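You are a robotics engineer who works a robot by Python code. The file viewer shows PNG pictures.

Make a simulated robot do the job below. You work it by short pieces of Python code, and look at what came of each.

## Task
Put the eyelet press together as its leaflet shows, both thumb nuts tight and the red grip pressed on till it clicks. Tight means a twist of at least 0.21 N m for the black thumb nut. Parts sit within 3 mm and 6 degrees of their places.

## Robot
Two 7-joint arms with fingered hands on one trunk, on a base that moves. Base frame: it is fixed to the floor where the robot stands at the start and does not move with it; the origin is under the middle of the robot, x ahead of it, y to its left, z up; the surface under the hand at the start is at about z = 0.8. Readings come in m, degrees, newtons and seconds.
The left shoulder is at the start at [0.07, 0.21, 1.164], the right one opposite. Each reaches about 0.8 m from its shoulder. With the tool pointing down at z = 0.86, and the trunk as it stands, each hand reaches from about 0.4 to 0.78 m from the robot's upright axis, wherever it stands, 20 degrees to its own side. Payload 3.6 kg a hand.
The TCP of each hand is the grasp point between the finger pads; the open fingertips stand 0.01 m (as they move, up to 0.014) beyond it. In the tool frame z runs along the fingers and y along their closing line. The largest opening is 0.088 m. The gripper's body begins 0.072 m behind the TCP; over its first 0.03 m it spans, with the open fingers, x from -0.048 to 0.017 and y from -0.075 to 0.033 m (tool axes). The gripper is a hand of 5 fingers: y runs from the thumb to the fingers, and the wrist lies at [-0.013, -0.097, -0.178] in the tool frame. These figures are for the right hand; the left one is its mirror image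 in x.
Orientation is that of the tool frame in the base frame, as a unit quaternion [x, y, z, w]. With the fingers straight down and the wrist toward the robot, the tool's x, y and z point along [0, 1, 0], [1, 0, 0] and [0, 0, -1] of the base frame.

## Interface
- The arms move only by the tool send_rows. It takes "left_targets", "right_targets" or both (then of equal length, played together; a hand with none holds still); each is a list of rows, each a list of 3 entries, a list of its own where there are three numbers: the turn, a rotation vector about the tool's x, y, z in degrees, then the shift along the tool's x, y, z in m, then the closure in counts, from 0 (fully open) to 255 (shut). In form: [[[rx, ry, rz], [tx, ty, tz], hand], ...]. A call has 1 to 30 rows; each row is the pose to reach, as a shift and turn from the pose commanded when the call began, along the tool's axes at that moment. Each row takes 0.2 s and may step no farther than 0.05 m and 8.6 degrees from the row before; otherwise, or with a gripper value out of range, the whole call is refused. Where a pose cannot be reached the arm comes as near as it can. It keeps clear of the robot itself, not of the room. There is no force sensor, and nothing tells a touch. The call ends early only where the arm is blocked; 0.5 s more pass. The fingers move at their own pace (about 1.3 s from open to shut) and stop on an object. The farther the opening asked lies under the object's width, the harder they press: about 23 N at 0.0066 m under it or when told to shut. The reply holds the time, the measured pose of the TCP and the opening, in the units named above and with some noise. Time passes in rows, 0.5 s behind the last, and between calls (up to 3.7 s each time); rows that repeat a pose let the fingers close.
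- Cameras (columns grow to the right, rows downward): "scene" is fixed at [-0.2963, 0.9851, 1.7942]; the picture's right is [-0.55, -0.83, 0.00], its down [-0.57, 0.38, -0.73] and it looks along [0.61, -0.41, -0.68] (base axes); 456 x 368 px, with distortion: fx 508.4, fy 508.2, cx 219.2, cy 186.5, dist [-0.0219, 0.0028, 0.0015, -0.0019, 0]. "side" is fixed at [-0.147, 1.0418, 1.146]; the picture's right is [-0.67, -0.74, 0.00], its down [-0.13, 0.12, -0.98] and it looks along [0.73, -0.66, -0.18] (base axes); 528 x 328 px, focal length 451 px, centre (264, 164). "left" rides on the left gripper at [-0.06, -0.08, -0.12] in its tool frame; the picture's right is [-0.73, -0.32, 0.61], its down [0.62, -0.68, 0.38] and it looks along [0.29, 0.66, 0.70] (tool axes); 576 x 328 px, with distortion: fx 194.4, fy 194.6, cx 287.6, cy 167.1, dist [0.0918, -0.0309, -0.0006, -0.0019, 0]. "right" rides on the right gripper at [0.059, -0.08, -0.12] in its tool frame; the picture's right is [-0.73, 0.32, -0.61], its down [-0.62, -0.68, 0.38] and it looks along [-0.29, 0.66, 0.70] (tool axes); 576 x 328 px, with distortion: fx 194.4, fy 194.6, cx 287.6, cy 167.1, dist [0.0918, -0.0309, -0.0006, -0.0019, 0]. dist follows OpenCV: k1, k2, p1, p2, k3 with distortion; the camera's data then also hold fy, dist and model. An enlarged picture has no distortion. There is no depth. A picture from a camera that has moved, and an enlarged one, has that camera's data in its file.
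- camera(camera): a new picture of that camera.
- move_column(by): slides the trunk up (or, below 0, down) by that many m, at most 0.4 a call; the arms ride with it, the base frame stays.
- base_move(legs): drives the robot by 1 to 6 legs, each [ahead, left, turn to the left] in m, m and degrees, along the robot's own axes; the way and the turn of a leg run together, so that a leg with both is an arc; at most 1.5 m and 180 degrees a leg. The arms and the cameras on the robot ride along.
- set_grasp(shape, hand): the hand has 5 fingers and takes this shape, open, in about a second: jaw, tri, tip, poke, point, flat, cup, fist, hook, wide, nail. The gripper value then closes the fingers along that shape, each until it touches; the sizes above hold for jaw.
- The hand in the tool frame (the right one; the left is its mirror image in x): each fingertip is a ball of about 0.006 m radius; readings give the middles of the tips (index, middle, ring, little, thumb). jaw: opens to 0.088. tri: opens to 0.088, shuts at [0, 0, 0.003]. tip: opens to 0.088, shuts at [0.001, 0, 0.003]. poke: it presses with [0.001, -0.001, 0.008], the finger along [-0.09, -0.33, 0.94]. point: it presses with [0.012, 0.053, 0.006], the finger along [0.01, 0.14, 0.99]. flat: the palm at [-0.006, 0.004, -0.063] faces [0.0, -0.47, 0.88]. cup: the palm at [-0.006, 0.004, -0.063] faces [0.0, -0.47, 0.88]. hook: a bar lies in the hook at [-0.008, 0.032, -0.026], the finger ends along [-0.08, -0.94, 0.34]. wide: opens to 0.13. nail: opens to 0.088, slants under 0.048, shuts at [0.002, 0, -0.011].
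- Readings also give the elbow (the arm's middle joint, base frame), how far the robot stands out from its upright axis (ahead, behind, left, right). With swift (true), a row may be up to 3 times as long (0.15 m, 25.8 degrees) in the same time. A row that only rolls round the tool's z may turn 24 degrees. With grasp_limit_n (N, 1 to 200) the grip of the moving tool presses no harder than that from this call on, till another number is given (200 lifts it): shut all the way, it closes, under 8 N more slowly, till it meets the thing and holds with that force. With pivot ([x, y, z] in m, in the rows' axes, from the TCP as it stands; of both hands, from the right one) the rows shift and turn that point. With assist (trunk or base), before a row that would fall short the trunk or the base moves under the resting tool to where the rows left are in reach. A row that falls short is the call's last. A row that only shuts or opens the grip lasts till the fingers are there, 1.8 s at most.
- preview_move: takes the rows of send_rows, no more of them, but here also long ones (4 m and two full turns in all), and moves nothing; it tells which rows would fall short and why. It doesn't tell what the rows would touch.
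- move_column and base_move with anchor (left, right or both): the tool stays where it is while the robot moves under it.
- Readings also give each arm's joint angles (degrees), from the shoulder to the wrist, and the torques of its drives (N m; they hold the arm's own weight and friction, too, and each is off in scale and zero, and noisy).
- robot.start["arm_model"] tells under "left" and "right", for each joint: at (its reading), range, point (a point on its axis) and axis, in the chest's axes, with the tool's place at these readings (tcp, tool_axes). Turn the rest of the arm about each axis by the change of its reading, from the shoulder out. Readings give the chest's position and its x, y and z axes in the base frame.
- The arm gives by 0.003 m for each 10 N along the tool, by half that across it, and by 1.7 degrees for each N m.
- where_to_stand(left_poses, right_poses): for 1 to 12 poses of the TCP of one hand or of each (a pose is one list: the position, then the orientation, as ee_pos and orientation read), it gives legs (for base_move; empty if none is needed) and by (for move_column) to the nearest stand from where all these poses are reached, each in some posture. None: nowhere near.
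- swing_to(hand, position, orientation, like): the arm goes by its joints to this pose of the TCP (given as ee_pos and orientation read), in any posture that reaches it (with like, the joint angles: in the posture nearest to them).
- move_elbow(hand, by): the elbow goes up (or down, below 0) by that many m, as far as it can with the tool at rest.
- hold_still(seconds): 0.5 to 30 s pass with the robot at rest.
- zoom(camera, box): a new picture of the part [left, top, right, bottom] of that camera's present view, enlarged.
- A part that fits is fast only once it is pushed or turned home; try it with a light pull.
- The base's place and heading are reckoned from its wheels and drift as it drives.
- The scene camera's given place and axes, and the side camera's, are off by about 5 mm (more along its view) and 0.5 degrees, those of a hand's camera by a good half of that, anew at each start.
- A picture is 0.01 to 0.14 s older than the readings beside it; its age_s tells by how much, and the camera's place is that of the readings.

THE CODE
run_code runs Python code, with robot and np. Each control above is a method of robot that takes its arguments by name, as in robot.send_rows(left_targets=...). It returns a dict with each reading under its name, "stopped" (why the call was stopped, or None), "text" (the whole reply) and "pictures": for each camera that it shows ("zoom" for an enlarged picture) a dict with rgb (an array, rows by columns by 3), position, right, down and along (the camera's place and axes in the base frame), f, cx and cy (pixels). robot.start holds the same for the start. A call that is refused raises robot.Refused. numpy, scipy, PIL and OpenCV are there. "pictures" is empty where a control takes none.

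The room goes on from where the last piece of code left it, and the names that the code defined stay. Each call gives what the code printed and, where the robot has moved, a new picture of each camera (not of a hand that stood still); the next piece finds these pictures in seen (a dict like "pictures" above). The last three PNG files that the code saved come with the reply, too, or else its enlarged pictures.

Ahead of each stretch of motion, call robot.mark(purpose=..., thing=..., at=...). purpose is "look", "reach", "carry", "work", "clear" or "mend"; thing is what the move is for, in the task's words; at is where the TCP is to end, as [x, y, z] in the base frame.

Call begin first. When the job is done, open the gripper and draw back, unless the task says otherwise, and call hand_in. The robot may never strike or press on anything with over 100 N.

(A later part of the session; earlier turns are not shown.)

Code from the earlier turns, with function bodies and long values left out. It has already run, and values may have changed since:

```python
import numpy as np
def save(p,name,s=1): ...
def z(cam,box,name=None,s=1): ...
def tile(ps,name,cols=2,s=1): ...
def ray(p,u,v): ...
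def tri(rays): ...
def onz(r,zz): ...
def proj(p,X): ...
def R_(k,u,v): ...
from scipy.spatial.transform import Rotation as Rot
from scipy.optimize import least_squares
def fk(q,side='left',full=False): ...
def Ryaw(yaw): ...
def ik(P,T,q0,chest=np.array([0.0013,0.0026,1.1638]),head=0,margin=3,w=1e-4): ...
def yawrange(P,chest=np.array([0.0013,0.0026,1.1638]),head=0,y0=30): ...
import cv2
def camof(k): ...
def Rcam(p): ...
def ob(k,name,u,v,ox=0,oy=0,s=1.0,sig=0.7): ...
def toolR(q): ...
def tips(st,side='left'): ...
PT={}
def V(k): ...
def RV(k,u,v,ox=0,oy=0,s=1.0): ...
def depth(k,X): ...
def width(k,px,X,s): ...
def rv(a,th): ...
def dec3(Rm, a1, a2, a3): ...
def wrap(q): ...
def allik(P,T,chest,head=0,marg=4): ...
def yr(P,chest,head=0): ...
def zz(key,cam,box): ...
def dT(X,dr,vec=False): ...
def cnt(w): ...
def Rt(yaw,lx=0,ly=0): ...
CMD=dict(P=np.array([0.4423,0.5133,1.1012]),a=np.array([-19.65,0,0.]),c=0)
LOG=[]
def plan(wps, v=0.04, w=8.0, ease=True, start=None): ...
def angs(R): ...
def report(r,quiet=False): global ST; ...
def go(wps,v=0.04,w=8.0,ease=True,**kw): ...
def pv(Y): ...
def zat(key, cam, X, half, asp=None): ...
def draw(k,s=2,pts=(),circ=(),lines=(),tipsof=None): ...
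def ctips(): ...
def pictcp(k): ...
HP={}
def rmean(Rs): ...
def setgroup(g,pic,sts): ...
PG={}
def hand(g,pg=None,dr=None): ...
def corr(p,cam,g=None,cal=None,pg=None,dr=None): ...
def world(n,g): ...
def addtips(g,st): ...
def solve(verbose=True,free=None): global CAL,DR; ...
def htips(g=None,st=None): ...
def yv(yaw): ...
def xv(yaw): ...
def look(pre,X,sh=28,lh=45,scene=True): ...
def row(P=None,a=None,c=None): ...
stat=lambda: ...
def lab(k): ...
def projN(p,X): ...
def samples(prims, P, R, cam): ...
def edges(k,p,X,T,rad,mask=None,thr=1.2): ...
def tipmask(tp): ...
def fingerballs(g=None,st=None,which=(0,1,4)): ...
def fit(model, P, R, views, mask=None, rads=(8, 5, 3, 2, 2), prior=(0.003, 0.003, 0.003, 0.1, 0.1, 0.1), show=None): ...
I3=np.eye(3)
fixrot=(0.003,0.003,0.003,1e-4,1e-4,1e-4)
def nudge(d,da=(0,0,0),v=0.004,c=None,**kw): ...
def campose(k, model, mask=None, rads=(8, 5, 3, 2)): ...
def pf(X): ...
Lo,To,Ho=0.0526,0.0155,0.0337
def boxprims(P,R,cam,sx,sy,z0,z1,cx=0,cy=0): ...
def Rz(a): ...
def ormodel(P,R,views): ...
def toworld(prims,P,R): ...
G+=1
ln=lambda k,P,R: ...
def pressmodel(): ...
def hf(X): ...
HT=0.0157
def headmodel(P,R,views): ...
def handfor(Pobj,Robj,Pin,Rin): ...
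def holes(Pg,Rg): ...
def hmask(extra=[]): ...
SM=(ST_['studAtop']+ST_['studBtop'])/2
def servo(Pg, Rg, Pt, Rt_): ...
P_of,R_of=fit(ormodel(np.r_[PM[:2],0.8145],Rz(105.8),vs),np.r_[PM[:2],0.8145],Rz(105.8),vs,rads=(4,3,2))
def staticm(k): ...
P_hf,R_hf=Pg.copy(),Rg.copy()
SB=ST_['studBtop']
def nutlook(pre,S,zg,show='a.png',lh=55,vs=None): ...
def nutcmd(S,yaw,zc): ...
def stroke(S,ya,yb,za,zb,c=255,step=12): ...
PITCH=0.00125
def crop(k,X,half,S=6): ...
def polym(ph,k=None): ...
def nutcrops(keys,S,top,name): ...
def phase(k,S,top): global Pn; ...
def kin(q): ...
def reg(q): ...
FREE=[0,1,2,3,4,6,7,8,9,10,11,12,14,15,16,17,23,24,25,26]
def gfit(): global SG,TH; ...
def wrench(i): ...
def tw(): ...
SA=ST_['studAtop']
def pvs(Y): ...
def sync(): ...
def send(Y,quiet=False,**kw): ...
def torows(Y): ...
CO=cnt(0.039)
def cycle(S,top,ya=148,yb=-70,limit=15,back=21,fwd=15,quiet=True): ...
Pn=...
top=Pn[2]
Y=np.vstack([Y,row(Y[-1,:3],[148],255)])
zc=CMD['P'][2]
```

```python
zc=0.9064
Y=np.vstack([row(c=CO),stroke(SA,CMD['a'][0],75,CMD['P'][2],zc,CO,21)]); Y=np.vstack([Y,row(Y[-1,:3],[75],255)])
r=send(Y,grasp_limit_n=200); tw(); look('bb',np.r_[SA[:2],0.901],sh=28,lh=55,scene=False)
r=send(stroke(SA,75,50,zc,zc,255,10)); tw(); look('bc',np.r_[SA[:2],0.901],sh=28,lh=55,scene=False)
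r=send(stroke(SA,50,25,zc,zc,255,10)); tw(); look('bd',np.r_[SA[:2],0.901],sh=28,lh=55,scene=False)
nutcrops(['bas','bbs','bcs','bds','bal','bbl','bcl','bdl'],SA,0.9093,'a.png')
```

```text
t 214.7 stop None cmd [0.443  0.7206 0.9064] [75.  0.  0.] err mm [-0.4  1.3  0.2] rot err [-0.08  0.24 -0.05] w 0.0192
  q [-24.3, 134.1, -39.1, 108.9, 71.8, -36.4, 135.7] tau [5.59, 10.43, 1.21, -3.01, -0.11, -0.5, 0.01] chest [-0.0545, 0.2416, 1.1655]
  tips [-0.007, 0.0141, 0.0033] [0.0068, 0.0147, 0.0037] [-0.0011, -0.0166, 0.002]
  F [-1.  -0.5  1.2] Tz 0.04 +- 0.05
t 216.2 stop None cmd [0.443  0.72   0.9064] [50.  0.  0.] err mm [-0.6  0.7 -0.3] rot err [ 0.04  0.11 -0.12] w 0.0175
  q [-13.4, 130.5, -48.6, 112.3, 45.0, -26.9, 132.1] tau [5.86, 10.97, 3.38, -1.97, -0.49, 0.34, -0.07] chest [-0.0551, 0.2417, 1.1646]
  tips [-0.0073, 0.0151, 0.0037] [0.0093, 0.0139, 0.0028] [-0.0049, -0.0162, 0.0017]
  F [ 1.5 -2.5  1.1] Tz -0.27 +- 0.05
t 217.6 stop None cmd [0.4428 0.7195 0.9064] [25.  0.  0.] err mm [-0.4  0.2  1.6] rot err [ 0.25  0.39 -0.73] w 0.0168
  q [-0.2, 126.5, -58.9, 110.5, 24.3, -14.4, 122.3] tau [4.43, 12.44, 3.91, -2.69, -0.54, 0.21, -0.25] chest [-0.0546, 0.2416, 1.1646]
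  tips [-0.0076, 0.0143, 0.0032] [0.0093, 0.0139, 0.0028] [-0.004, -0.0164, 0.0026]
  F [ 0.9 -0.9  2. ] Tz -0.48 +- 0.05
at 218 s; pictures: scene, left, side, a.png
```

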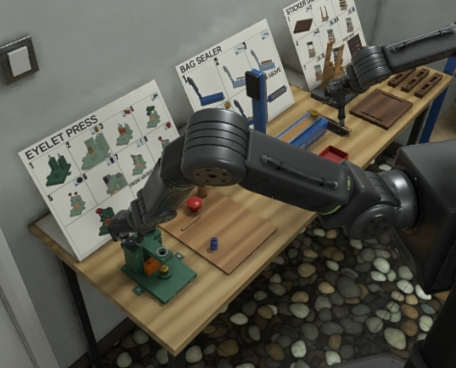

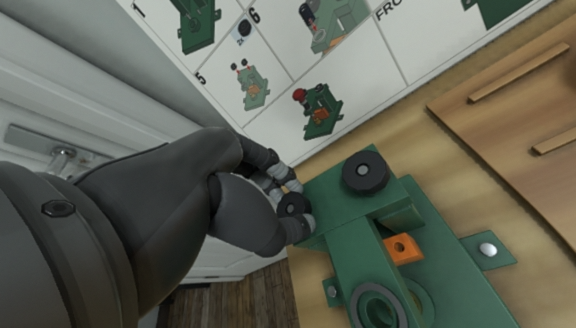

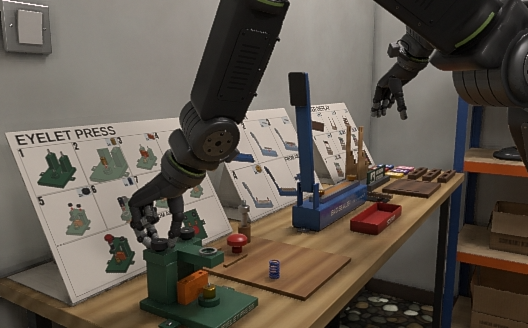

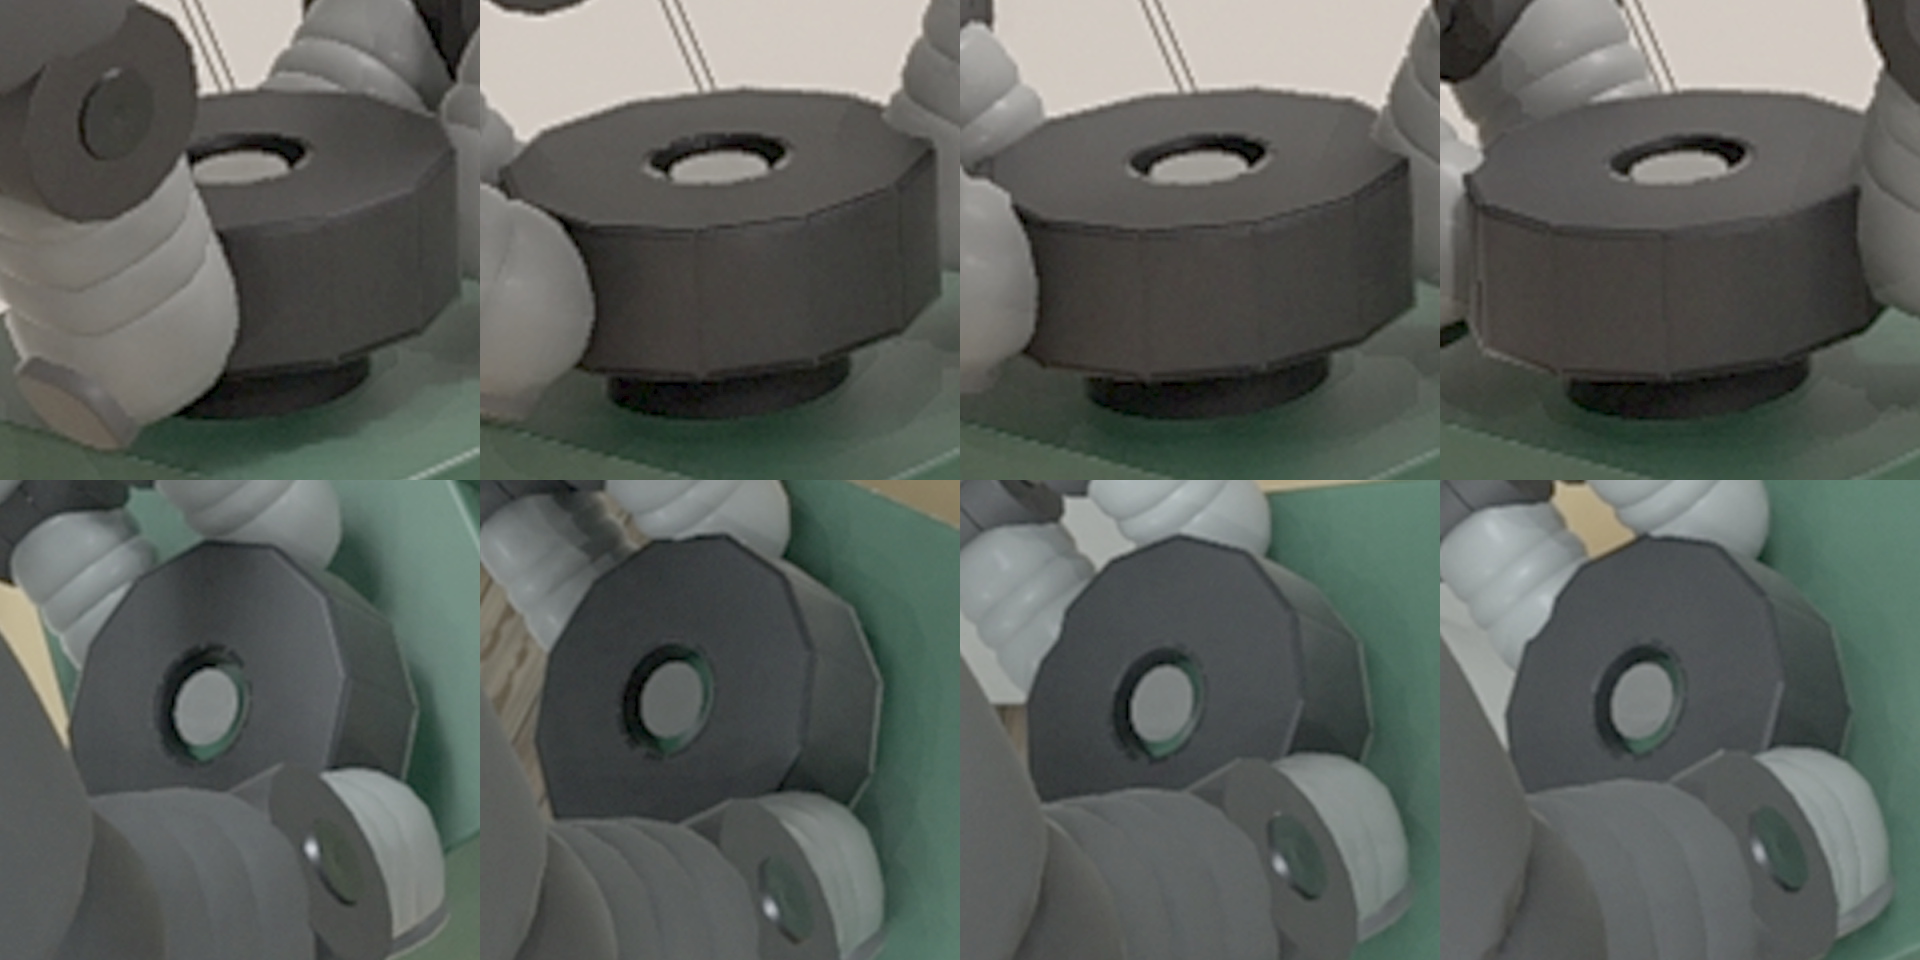

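```python
sprm=[('cyl',(0,0,0),0.0091,0.002,0.028),('circ',(0,0,0.029),0.0092,'far'),('circ',(0,0,0.0012),0.0092,'near')]
SP,_=fit(sprm,np.r_[PT['spring'][:2],0.8086],I3,['aqs','c3','qs','l8','kl'],rads=(4,3,2),prior=fixrot,show='a.png'); print(SP)
vs=['aqp','aqc']; P_hf,R_hf=fit(headmodel(P_hf,R_hf,vs),P_hf,R_hf,vs,rads=(4,3,2)); print(P_hf,Rot.from_matrix(R_hf).as_euler('xyz',degrees=True))
seatm=[('circ',(0,0,0),0.0134,'all'),('circ',(0,0,0),0.0101,'all')]
HR,_=fit(seatm,P_hf+R_hf@[0,-0.07,0.0042],I3,vs,rads=(4,3,2),prior=fixrot); print(HR,PT['dpin'])
B=np.array([-0.0005,0.0005,0]); p0=CMD['P'].copy(); c=cnt(0.033)
for yw in (25,0,-15):
    hv=SP+[0,0,0.044]-B; h2=HR+[0,0,0.033]-B
    wp=[(p0+[0,0,0.022],CMD['a'],CO),(p0+[-0.015,-0.09,0.028],[(25+yw)/2,0,0],c),(hv+[0.004,0.012,0.04],[yw,0,0],c),(hv+[0,0,0.016],[yw,0,0],c),(hv,[yw,0,0],c)]
    Y=plan(wp,v=0.03); Y2=np.vstack([Y,row(hv-[0,0,0.016],[yw]),row(hv+[0,0,0.01],[yw]),row(hv+[0.003,0.05,0.07],[yw]),row(h2+[0,-0.03,0.015],[22]),row(h2,[25])]); print(yw,pvs(Y2))
```

```text
aqs n 74 inl 54 med 0.53
   c3 n 78 inl 74 med 0.4
   qs n 78 inl 63 med 0.57
   l8 n 78 inl 76 med 0.5
   kl n 0 inl 0 med None
[0.3924 0.5273 0.809 ]
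   aqp n 412 inl 364 med 0.25
   aqc n 401 inl 348 med 0.49
[0.4498 0.6925 0.8939] [  0.1745   0.0883 -73.1495]
   aqp n 80 inl 80 med 0.25
   aqc n 80 inl 79 med 0.25
[0.3827 0.6724 0.898 ] [0.3811 0.6732 0.8449]
25 every row is in reach
0 every row is in reach
-15 every row is in reach
at 218 s; pictures: scene, side, a.png
```

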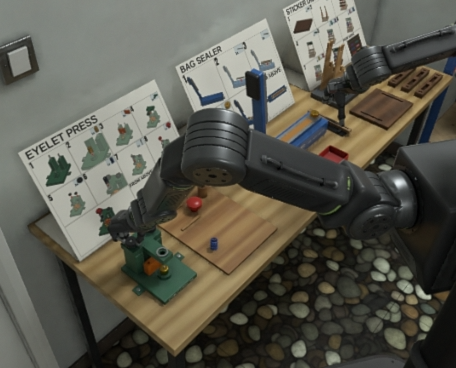

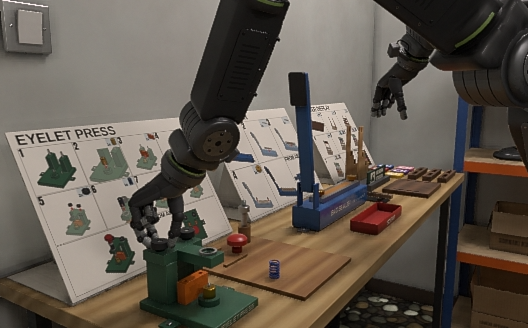

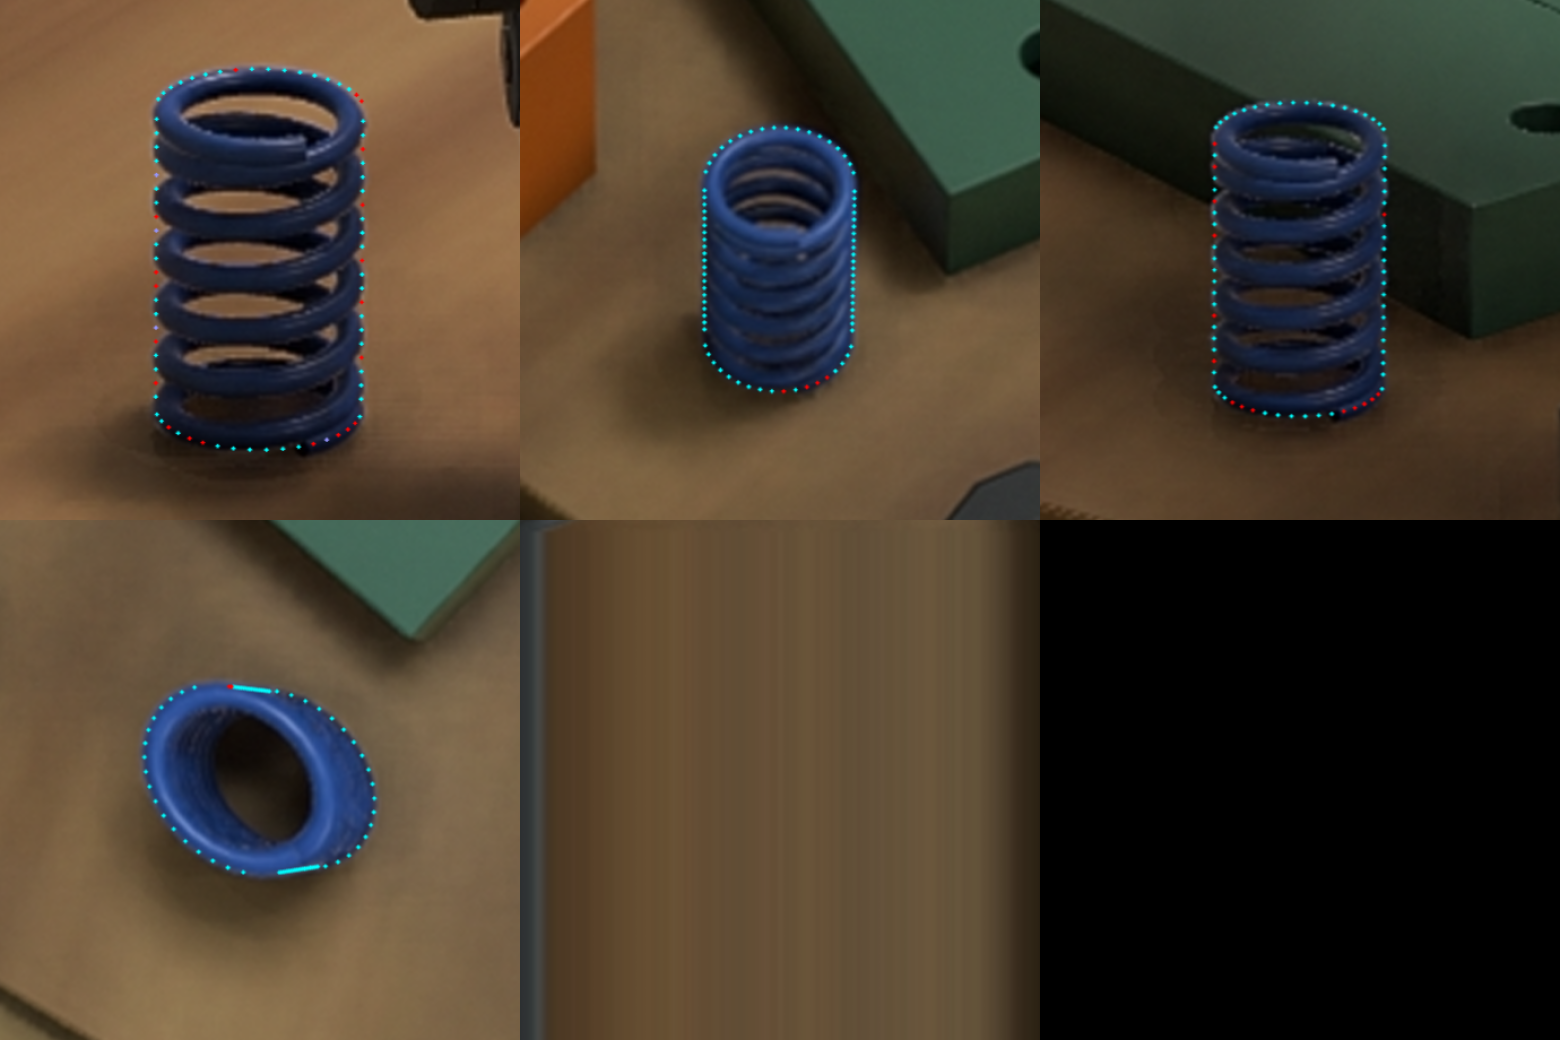

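```python
yw=25; hv=SP+[0,0,0.044]-B
wp=[(p0+[0,0,0.022],CMD['a'],CO),(p0+[-0.015,-0.09,0.028],[yw,0,0],c),(hv+[0.004,0.012,0.04],[yw,0,0],c),(hv+[0,0,0.016],[yw,0,0],c),(hv,[yw,0,0],c)]
Y=np.vstack([row(c=CO),plan(wp,v=0.03,start=dict(P=p0,a=CMD['a'],c=CO))]); Y[:,6]=np.where(Y[:,6]>CO+0.5,c,CO)
robot.mark(purpose="reach",thing="blue spring",at=[SP[0],SP[1],0.835])
r=send(Y,grasp_limit_n=200); FREE.append(len(LOG)-1)
look('be',SP+[0,0,0.03],sh=28,lh=55,scene=False); zat('bep','side',SM+[-0.02,0,0],32)
P,R=hand(G); print(P-CMD['P'],R.T@(SP-P))
tile([draw(k,1.5,circ=[(SP+[0,0,0.029],0.0092)],tipsof=htips()) for k in ('bel','bes')]+[draw('bep',1.5)],'a.png',2)
```

```text
t 222.1 stop None cmd [0.3929 0.5268 0.853 ] [25.  0.  0.] err mm [1.2 0.1 0.6] rot err [ 0.22  0.13 -0.16] w 0.032
  q [-17.0, 113.5, -31.2, 138.2, 21.8, -58.3, 130.4] tau [4.1, 9.47, 3.44, 0.46, -0.26, -0.27, -0.04] chest [-0.0555, 0.2425, 1.1633]
  tips [-0.0075, 0.0222, 0.0035] [0.0063, 0.0231, 0.0037] [0.0001, -0.0232, 0.0017]
[0.0007 0.0004 0.0002] [ 0.0004 -0.0009  0.0442]
at 222 s; pictures: scene, left, side, a.png
```

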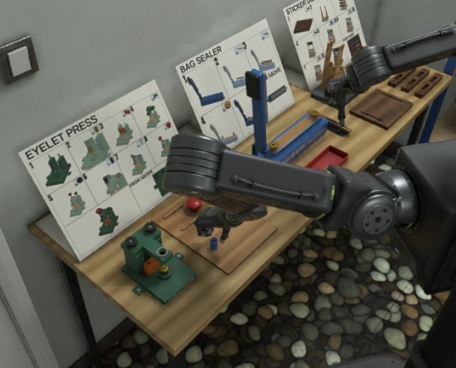

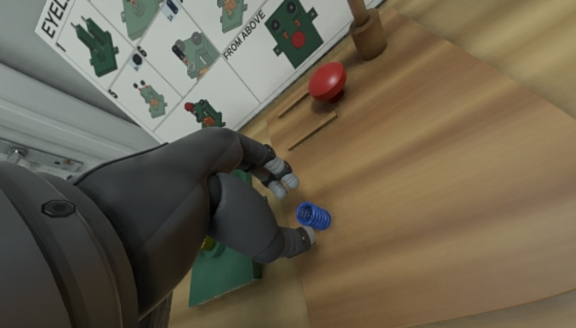

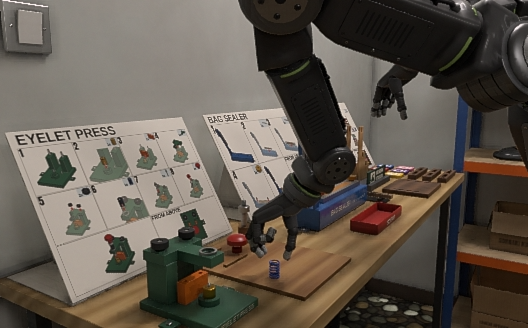

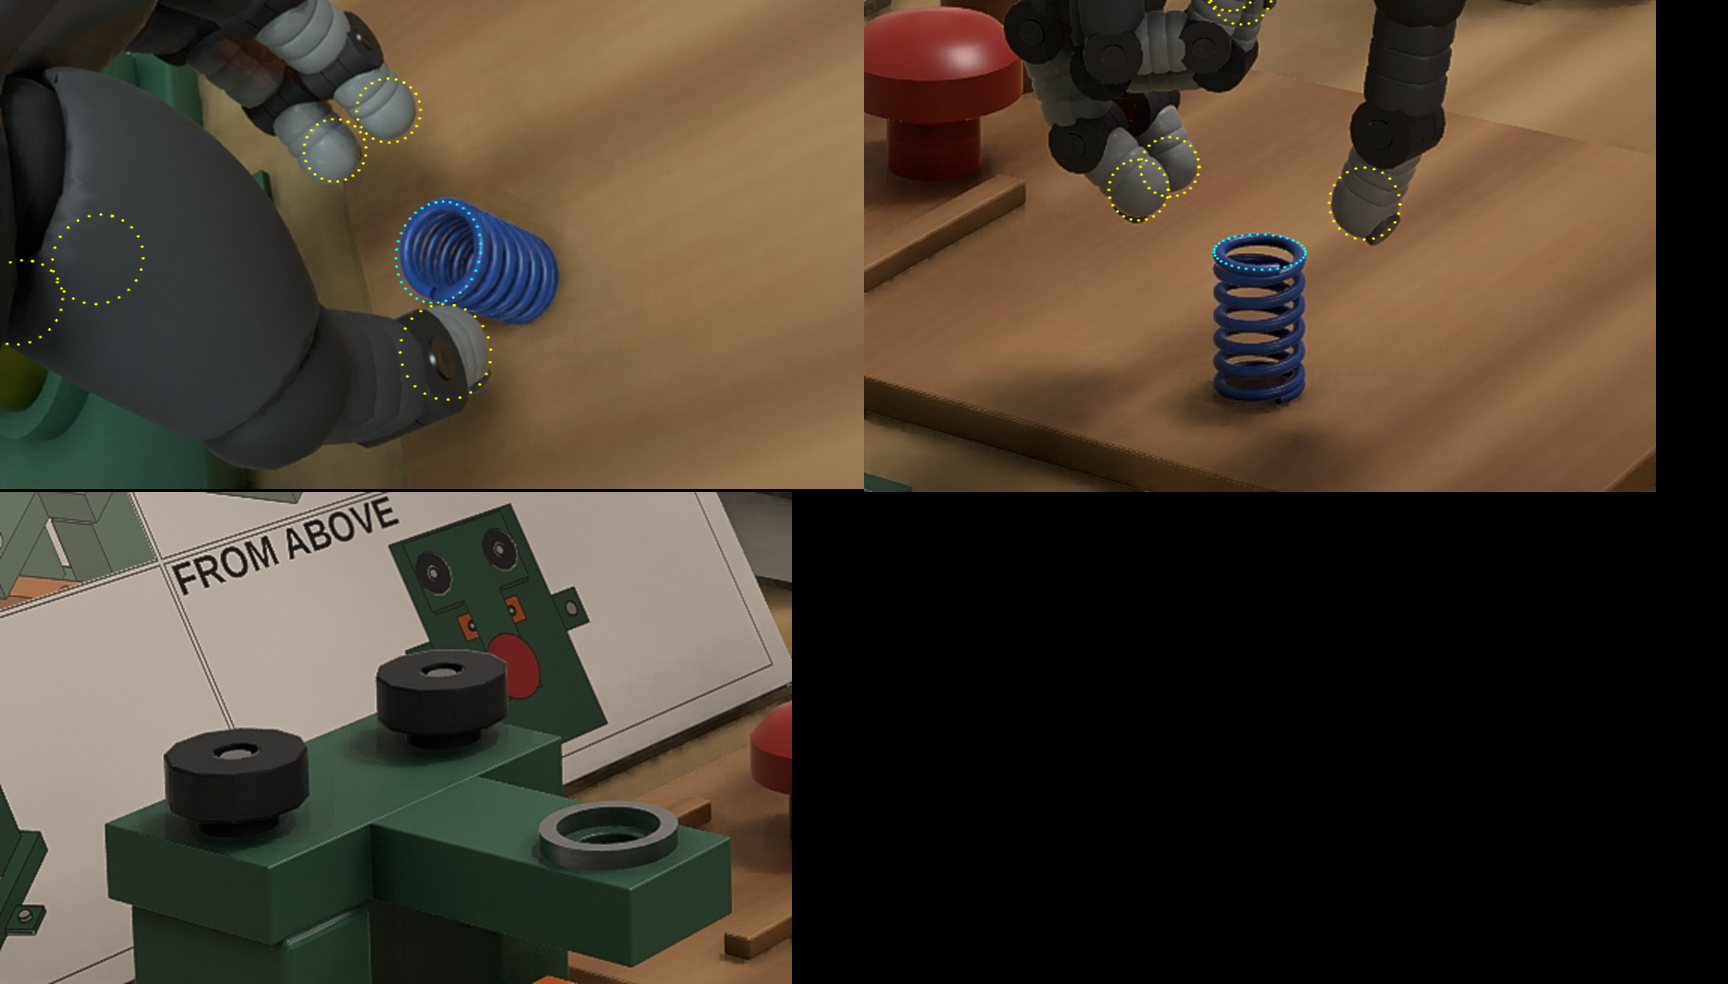

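```python
p0=CMD['P'].copy(); d=-0.0012*yv(yw)+0.0002*xv(yw)
Y=np.array([row(p0+d+[0,0,-h]) for h in (0.004,0.011,0.017,0.020)]+[row(p0+d+[0,0,-0.020],c=255)])
r=send(Y,grasp_limit_n=7)
look('bf',SP+[0,0,0.02],sh=28,lh=55)
Ps,Rs=fit(sprm,SP,I3,['bfl','bfs','bfc'],hmask(),rads=(8,5,3,2),show='a.png',prior=(.003,.003,.001,.05,.05,1e-4)); P,R=hand(G); print(Ps-SP,Rs[:,2],R.T@(Ps-P),P-CMD['P'])
```

```text
t 224.6 stop None cmd [0.3918 0.5265 0.833 ] [25.  0.  0.] err mm [-0.8  1.3 -1.7] rot err [ 0.22  0.13 -0.16] w 0.0122
  q [-20.7, 109.0, -29.2, 136.3, 19.0, -60.3, 129.5] tau [4.27, 9.04, 3.26, 0.91, -0.32, -0.35, 0.02] chest [-0.0553, 0.2416, 1.1628]
  tips [-0.0082, 0.0118, 0.0041] [0.0072, 0.0123, 0.0045] [0.0, -0.0132, 0.0018]
   bfl n 45 inl 38 med 0.31
   bfs n 54 inl 34 med 0.83
   bfc n 43 inl 36 med 0.42
[-0.0009 -0.0004 -0.0001] [0.0153 0.0118 0.9998] [-0.0011  0.0004  0.0228] [-0.0009  0.0012 -0.0013]
at 225 s; pictures: scene, left, side, a.png
```

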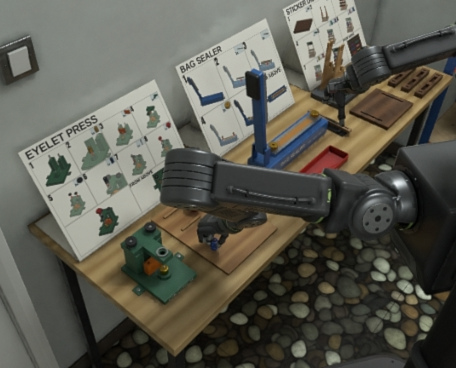

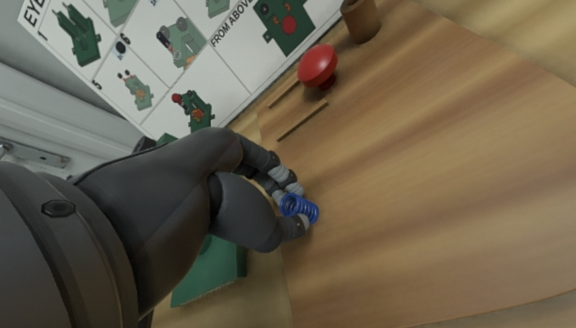

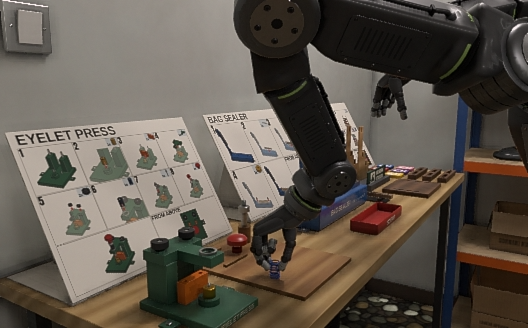

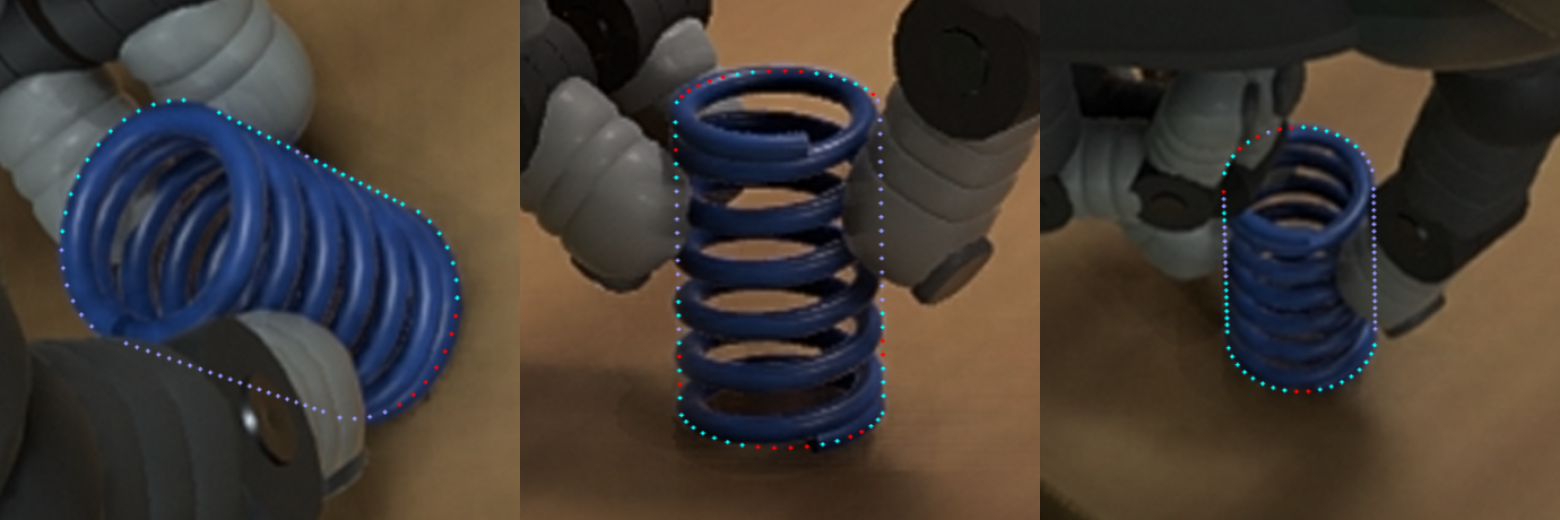

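```python
Pin=R.T@(Ps-P); Rin=R.T@Rs; B=np.array([0.0005,0.0005,-0.0002])
hv=HR+[0,0,0.004]-Rt(25)@Pin-B; p0=CMD['P'].copy()
wp=[(p0+[0,0.002,0.028],[25],255),(p0+[0.003,0.055,0.092],[25],255),(hv+[0,-0.025,0.016],[25],255),(hv+[0,0,0.007],[25],255),(hv,[25],255)]
robot.mark(purpose="carry",thing="blue spring",at=[HR[0],HR[1],0.917])
r=go(wp,v=0.03); FREE.append(len(LOG)-1)
look('bg',HR+[0,0,0.012],sh=28,lh=55)
P,R=hand(G)
Ps,Rs=fit(sprm,P+R@Pin,R@Rin,['bgs','bgc'],hmask(),rads=(8,5,3,2),prior=(.003,.003,.003,.03,.03,1e-4)); print((Ps-HR)*1000,Rs[:,2])
sm=lambda:hmask([(Ps+Rs@[0,0,h],0.0102) for h in (0.003,0.009,0.015,0.021,0.027)])
print(campose('bgl',[('circ',HR,0.0134,'all'),('circ',HR,0.0101,'all')]+[p for p in toworld(headmodel(P_hf,R_hf,['bgl'])['bgl'],P_hf,R_hf) if p[0]=='line'],sm(),rads=(6,4,3,2)))
Ps,Rs=fit(sprm,Ps,Rs,['bgl','bgs','bgc'],hmask(),rads=(5,3,2),show='a.png',prior=(.003,.003,.003,.05,.05,1e-4)); print((Ps-HR)*1000,Rs[:,2],hand(G)[0]-CMD['P'])
```

```text
t 227.1 stop None cmd [0.3814 0.6728 0.925 ] [25.  0.  0.] err mm [-1.1  1.3  1.9] rot err [ 0.22  0.13 -0.16] w 0.0116
  q [9.7, 134.3, -67.2, 128.4, 14.3, -21.8, 129.8] tau [1.87, 10.7, 2.57, -1.53, -0.12, -0.41, 0.03] chest [-0.055, 0.2421, 1.1637]
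  tips [-0.0082, 0.0111, 0.0043] [0.0079, 0.0111, 0.0025] [0.0, -0.0132, 0.0018]
   bgs n 49 inl 36 med 0.57
   bgc n 38 inl 29 med 0.54
[-2.7256  1.4133  3.7432] [0.0347 0.0045 0.9994]
   bgl n 171 inl 130 med 0.46
[-0.0015  0.0004  0.0011]
   bgl n 31 inl 16 med 0.99
   bgs n 48 inl 38 med 0.55
   bgc n 42 inl 29 med 0.69
[-2.9418  1.2615  3.7624] [0.0548 0.0194 0.9983] [-0.0002  0.001  -0.0008]
at 227 s; pictures: scene, left, side, a.png
```

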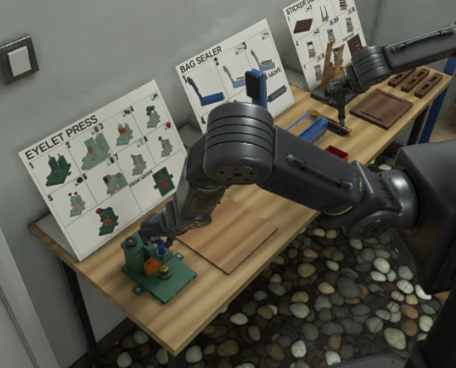

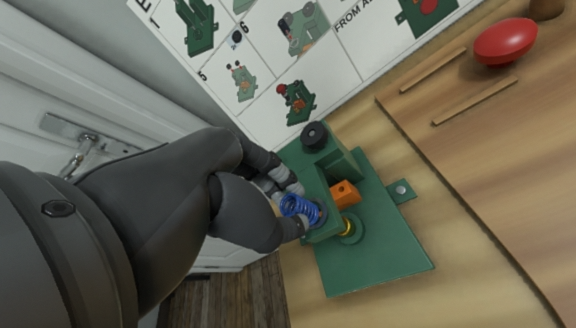

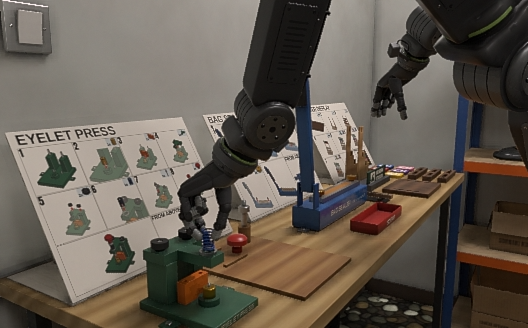

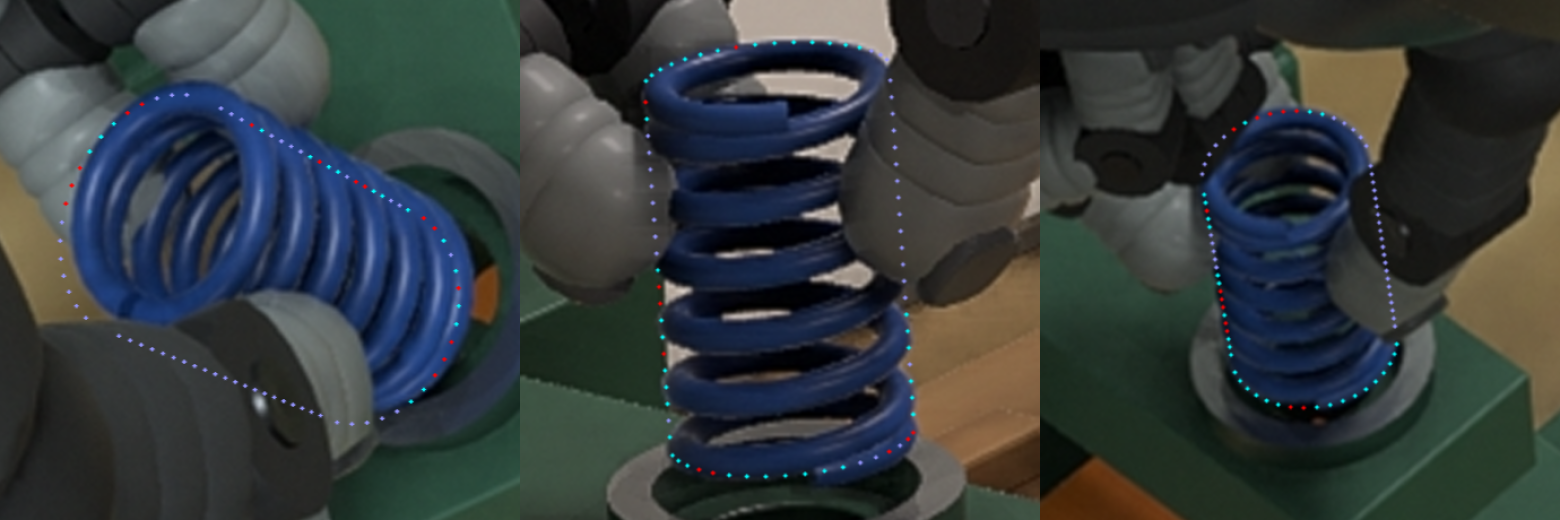

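```python
PG[G]=np.zeros(6)
zz('bgw','left',[270,110,460,310]); zz('bgn','left',[275,180,365,250])
tile([draw(k,1.5,pts=[SB,PT['tabR'],PT['baseFR'],P_of+R_of@[-0.018,0,Ho]],circ=[(HR,0.0134),(HR,0.0101)]) for k in ('bgw','bgn','bgs','bgc')],'a.png',2)
```

```text
at 227 s; pictures: a.png
```

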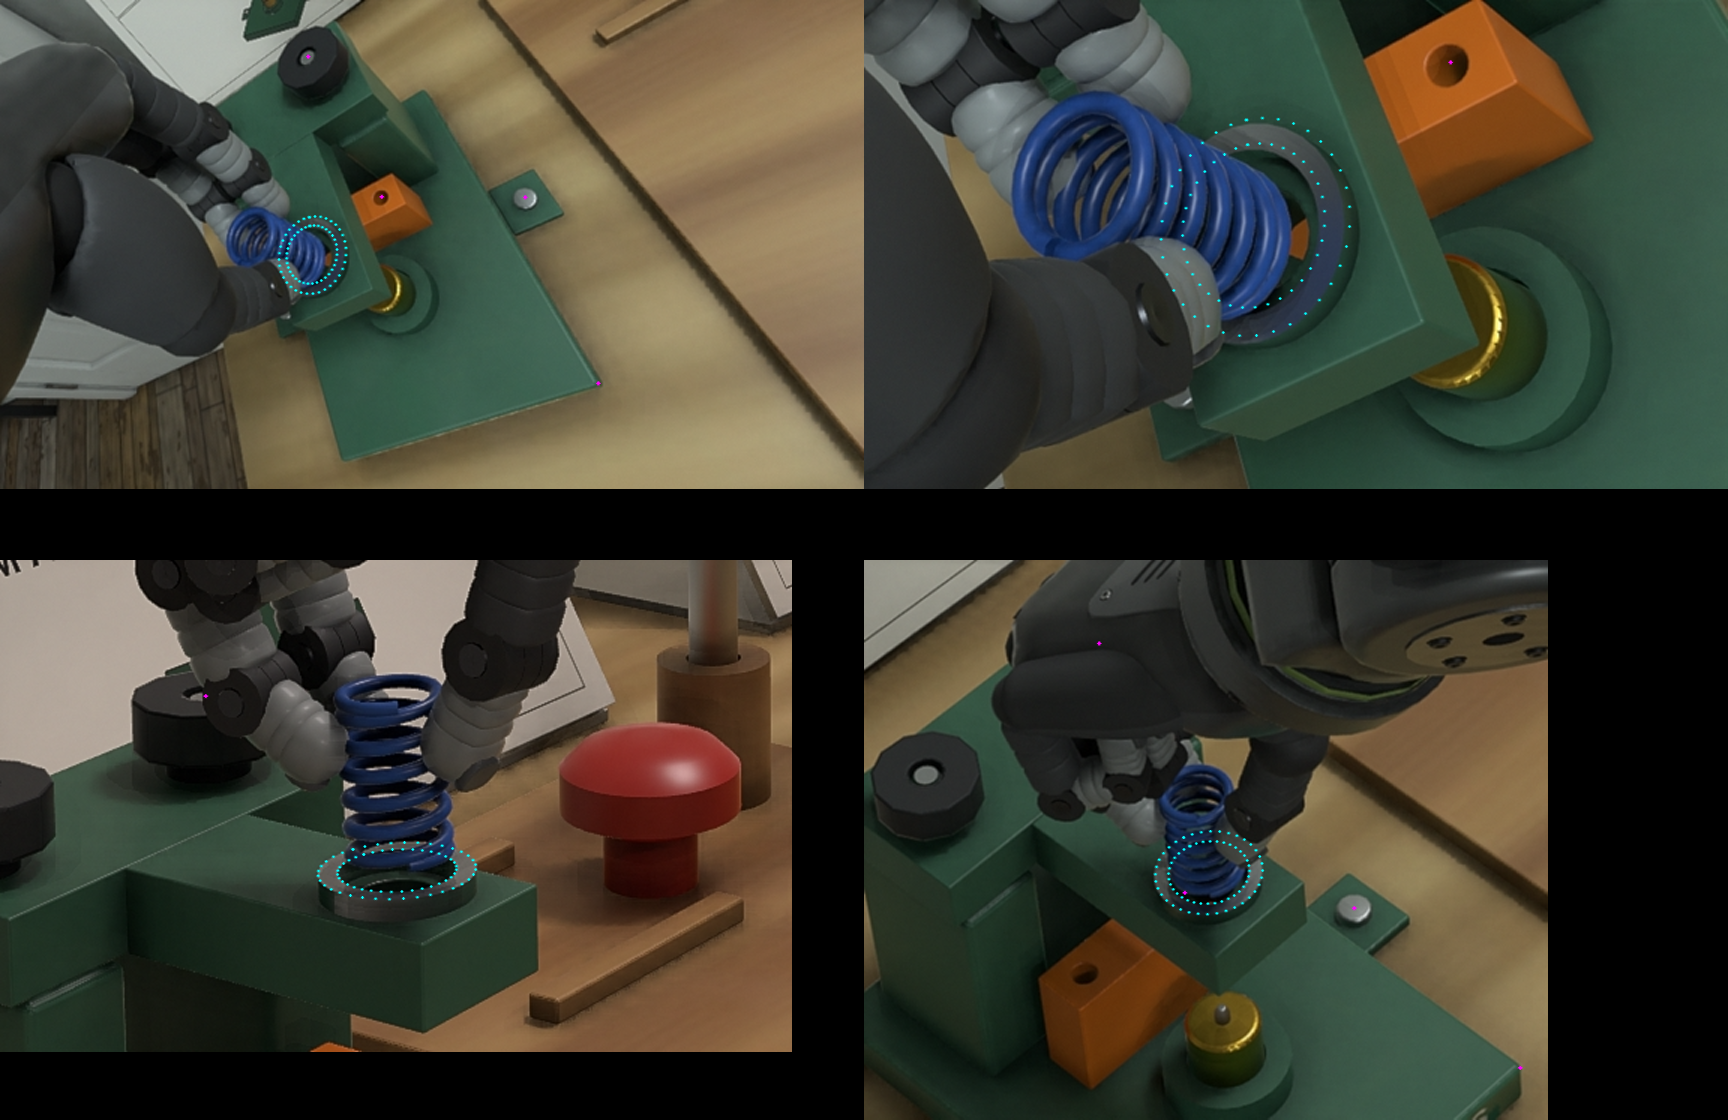

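```python
def pnp(g,obs,pri=None):
    # obs: (key,X,u,v,ox,oy,s,sig)
    def f(d):
        PG[g]=d; o=[(proj(V(k),X)-(np.array([u-ox,v-oy])+.5)/s)/sig for k,X,u,v,ox,oy,s,sig in obs]
        return np.r_[np.concatenate(o),d/np.repeat(HP[g][2:4],3)]
    s=least_squares(f,np.zeros(6),x_scale=1e-3); PG[g]=s.x; print('pnp',np.round(s.x[:3]*1000,2),np.round(np.degrees(s.x[3:]),2),np.round(s.fun[:-6],1))
pnp(G,[('bgw',SB,307,58,0,0,1.5,1),('bgw',PT['tabR'],525,198,0,0,1.5,1),('bgn',P_of+R_of@[-0.018,0,Ho],1446,65,864,0,1.5,1.5),('bgn',P_hf+R_hf@[0.016,-0.0874,0],1423,321,864,0,1.5,1.5),('bgn',P_hf+R_hf@[0.016,-0.0874,-HT],1475,342,864,0,1.5,2)])
print(campose('bgn',[('circ',HR,0.0134,'all'),('circ',HR,0.0101,'all')],sm(),rads=(3,2,2)))
for vs in (['bgn','bgs'],['bgn','bgs','bgc']):
    Ps,Rs=fit(sprm,Ps,Rs,vs,hmask(),rads=(8,5,3,2),show='a.png',prior=(.003,.003,.003,.05,.05,1e-4)); print((Ps-HR)*1000,Rs[:,2],hand(G)[0]-CMD['P'])
```

```text
pnp [ 0.97 -0.84 -0.55] [0.03 0.01 0.1 ] [-0.9  0.  -1.1  0.7 -0.4  1.2  0.7 -1.2  1.6 -0.6]
   bgn n 44 inl 44 med 0.21
[-0.0001 -0.0006  0.0008]
   bgn n 45 inl 37 med 0.47
   bgs n 50 inl 36 med 0.7
[-2.1103  0.1972  3.2994] [0.0532 0.0411 0.9977] [-0.0006  0.0012 -0.0009]
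   bgn n 45 inl 35 med 0.45
   bgs n 50 inl 35 med 0.56
   bgc n 36 inl 16 med 1.19
[-2.0103  0.3599  3.2159] [0.0506 0.0353 0.9981] [-0.0006  0.0012 -0.0009]
at 227 s; pictures: a.png
```

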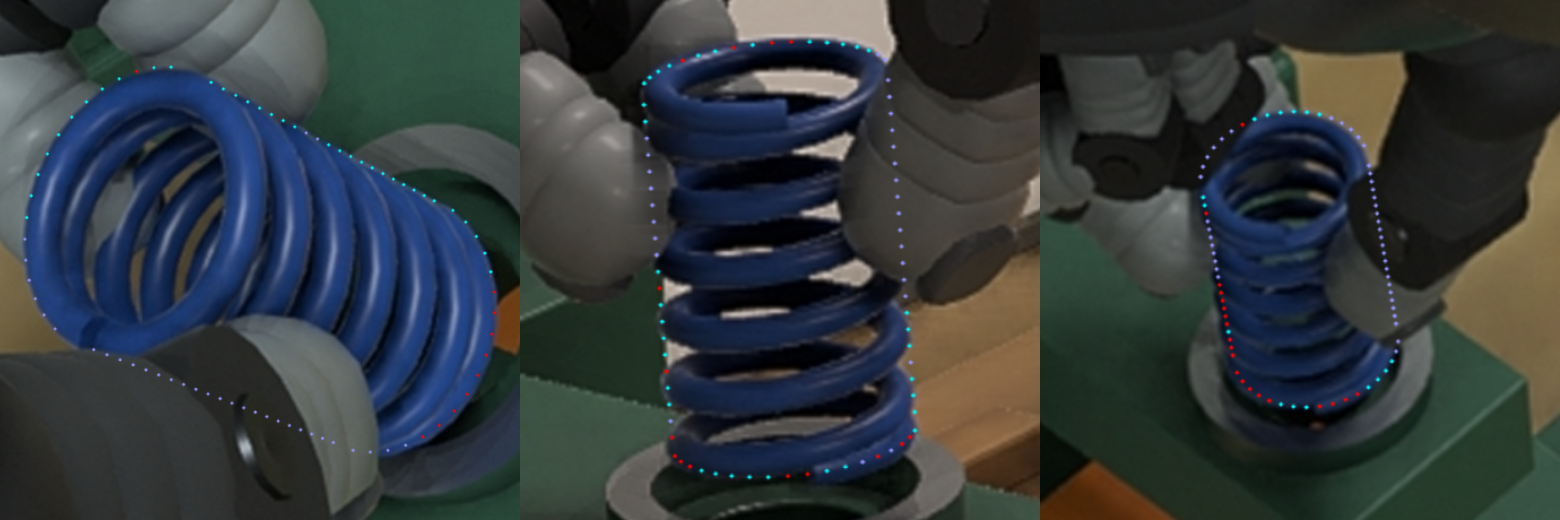

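```python
Ps=HR+np.array([-0.0022,0.0005,0.0033]); Ral=Rot.align_vectors([[0,0,1.]],[Rs[:,2]])[0].as_matrix()
Pc,Ac=servo(Ps,Rs,HR+[0,0,0.001],Ral@Rs); print(Pc-CMD['P'],Ac)
r=go([(Pc,Ac,255)],v=0.002,w=2,ease=False)
look('bh',HR+[0,0,0.012],sh=28,lh=45)
Ps,Rs=fit(sprm,HR+[0,0,0.001],I3,['bhs','bhc'],hmask(),rads=(8,5,3,2),prior=(.003,.003,.003,.03,.03,1e-4)); print((Ps-HR)*1000,Rs[:,2])
seatw=lambda k:[('circ',HR,0.0134,'all'),('circ',HR,0.0101,'all'),('circ',P_of+R_of@[-0.018,0,Ho],0.0034,'all'),('line',P_hf+R_hf@[0.016,-0.0874,0],P_hf+R_hf@[0.016,-0.04,0]),('line',P_hf+R_hf@[0.016,-0.0874,0],P_hf+R_hf@[-0.004,-0.0874,0])]
print(campose('bhl',seatw('bhl'),sm(),rads=(8,5,3,2,2)))
Ps,Rs=fit(sprm,Ps,Rs,['bhl','bhs','bhc'],hmask(),rads=(8,5,3,2),show='a.png',prior=(.003,.003,.003,.05,.05,1e-4)); print((Ps-HR)*1000,Rs[:,2],hand(G)[0]-CMD['P'])
```

```text
[ 0.001  -0.0013 -0.0023] [25.     -3.4853  0.6076]
t 228.0 stop None cmd [0.3825 0.6715 0.9227] [25.     -3.4853  0.6076] err mm [-0.9  0.9  1.7] rot err [ 0.23  0.25 -0.15] w 0.0098
  q [13.7, 132.4, -69.5, 130.3, 10.7, -27.6, 130.2] tau [1.9, 10.28, 2.8, -1.45, -0.2, -0.34, 0.01] chest [-0.055, 0.2422, 1.1637]
  tips [-0.0067, 0.011, 0.0049] [0.0079, 0.0111, 0.0025] [0.0002, -0.0128, 0.0032]
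   bhs n 45 inl 32 med 0.53
   bhc n 36 inl 29 med 0.46
[0.0949 0.6949 1.5663] [ 0.009  -0.0163  0.9998]
   bhl n 109 inl 91 med 0.48
[-0.0018 -0.0014  0.0029]
   bhl n 47 inl 45 med 0.23
   bhs n 46 inl 32 med 0.63
   bhc n 37 inl 22 med 0.79
[1.0747 0.3155 0.3961] [-0.0195 -0.0311  0.9993] [ 0.0011  0.0025 -0.0029]
at 228 s; pictures: scene, left, side, a.png
```

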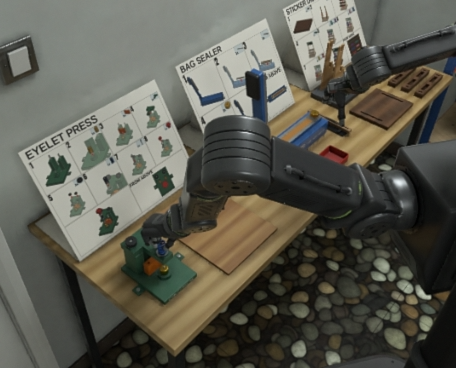

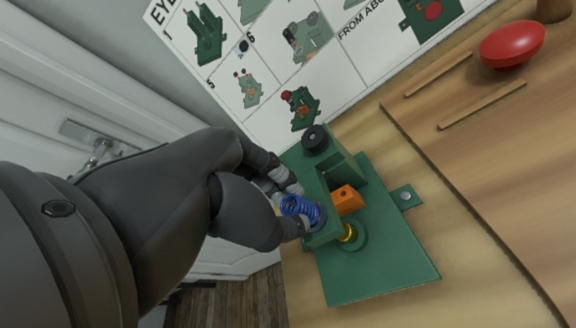

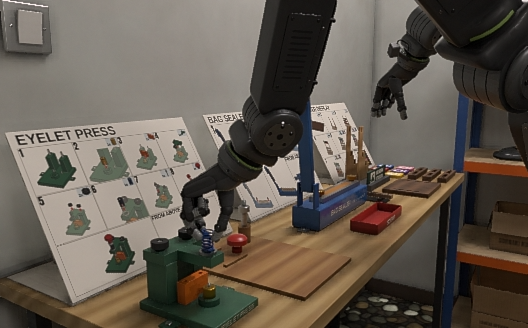

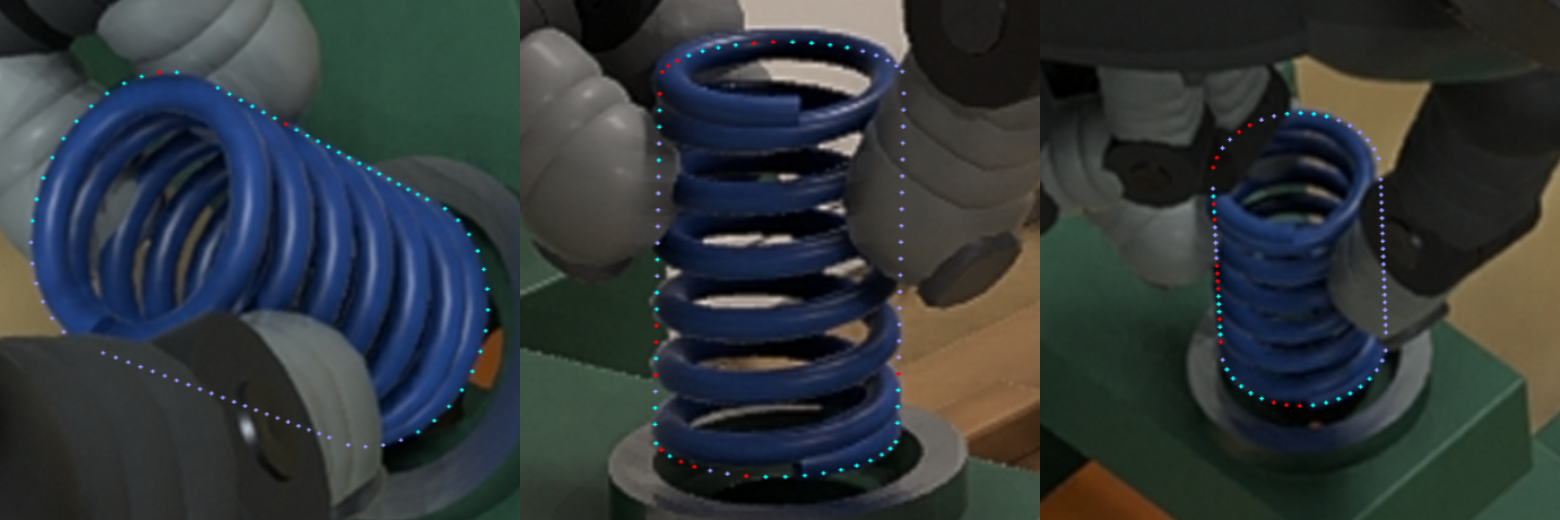

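```python
PG[G]=np.zeros(6)
p0=CMD['P'].copy(); d=np.array([-0.0003,-0.0006,0])
r=send(np.array([row(p0+d+[0,0,-h]) for h in (0.0005,0.002,0.004,0.006)])); tw()
look('bi',HR+[0,0,0.012],sh=28,lh=45)
sprtop=[('cyl',(0,0,0),0.0091,0.006,0.028),('circ',(0,0,0.029),0.0092,'far')]
Ps,Rs=fit(sprtop,HR-[0,0,0.004],I3,['bis','bic'],hmask(),rads=(12,8,5,3,2),prior=(.001,.001,.003,.03,.03,1e-4)); print((Ps-HR)*1000,Rs[:,2])
tile([cv2.resize(crop(k,HR+[0,0,0.01],100,3),(600,600)) for k in ('bil','bis','bic')],'a.png',3)
```

```text
t 229.2 stop None cmd [0.3822 0.6709 0.9167] [25.     -3.4853  0.6076] err mm [0.9 0.4 1.1] rot err [ 0.06  0.22 -0.09] w 0.0094
  q [14.0, 131.3, -69.8, 130.1, 10.2, -28.4, 130.1] tau [0.72, 9.4, 2.74, -1.32, -0.09, -0.12, 0.0] chest [-0.0554, 0.2421, 1.1637]
  tips [-0.0067, 0.011, 0.0049] [0.008, 0.01, 0.0027] [0.0002, -0.0128, 0.0032]
  F [ 0.2  0.  -2.5] Tz -0.01 +- 0.05
   bis n 24 inl 20 med 0.32
   bic n 17 inl 12 med 0.34
[ 0.1423  0.2284 -3.2256] [-0.0025 -0.019   0.9998]
at 229 s; pictures: scene, left, side, a.png
```

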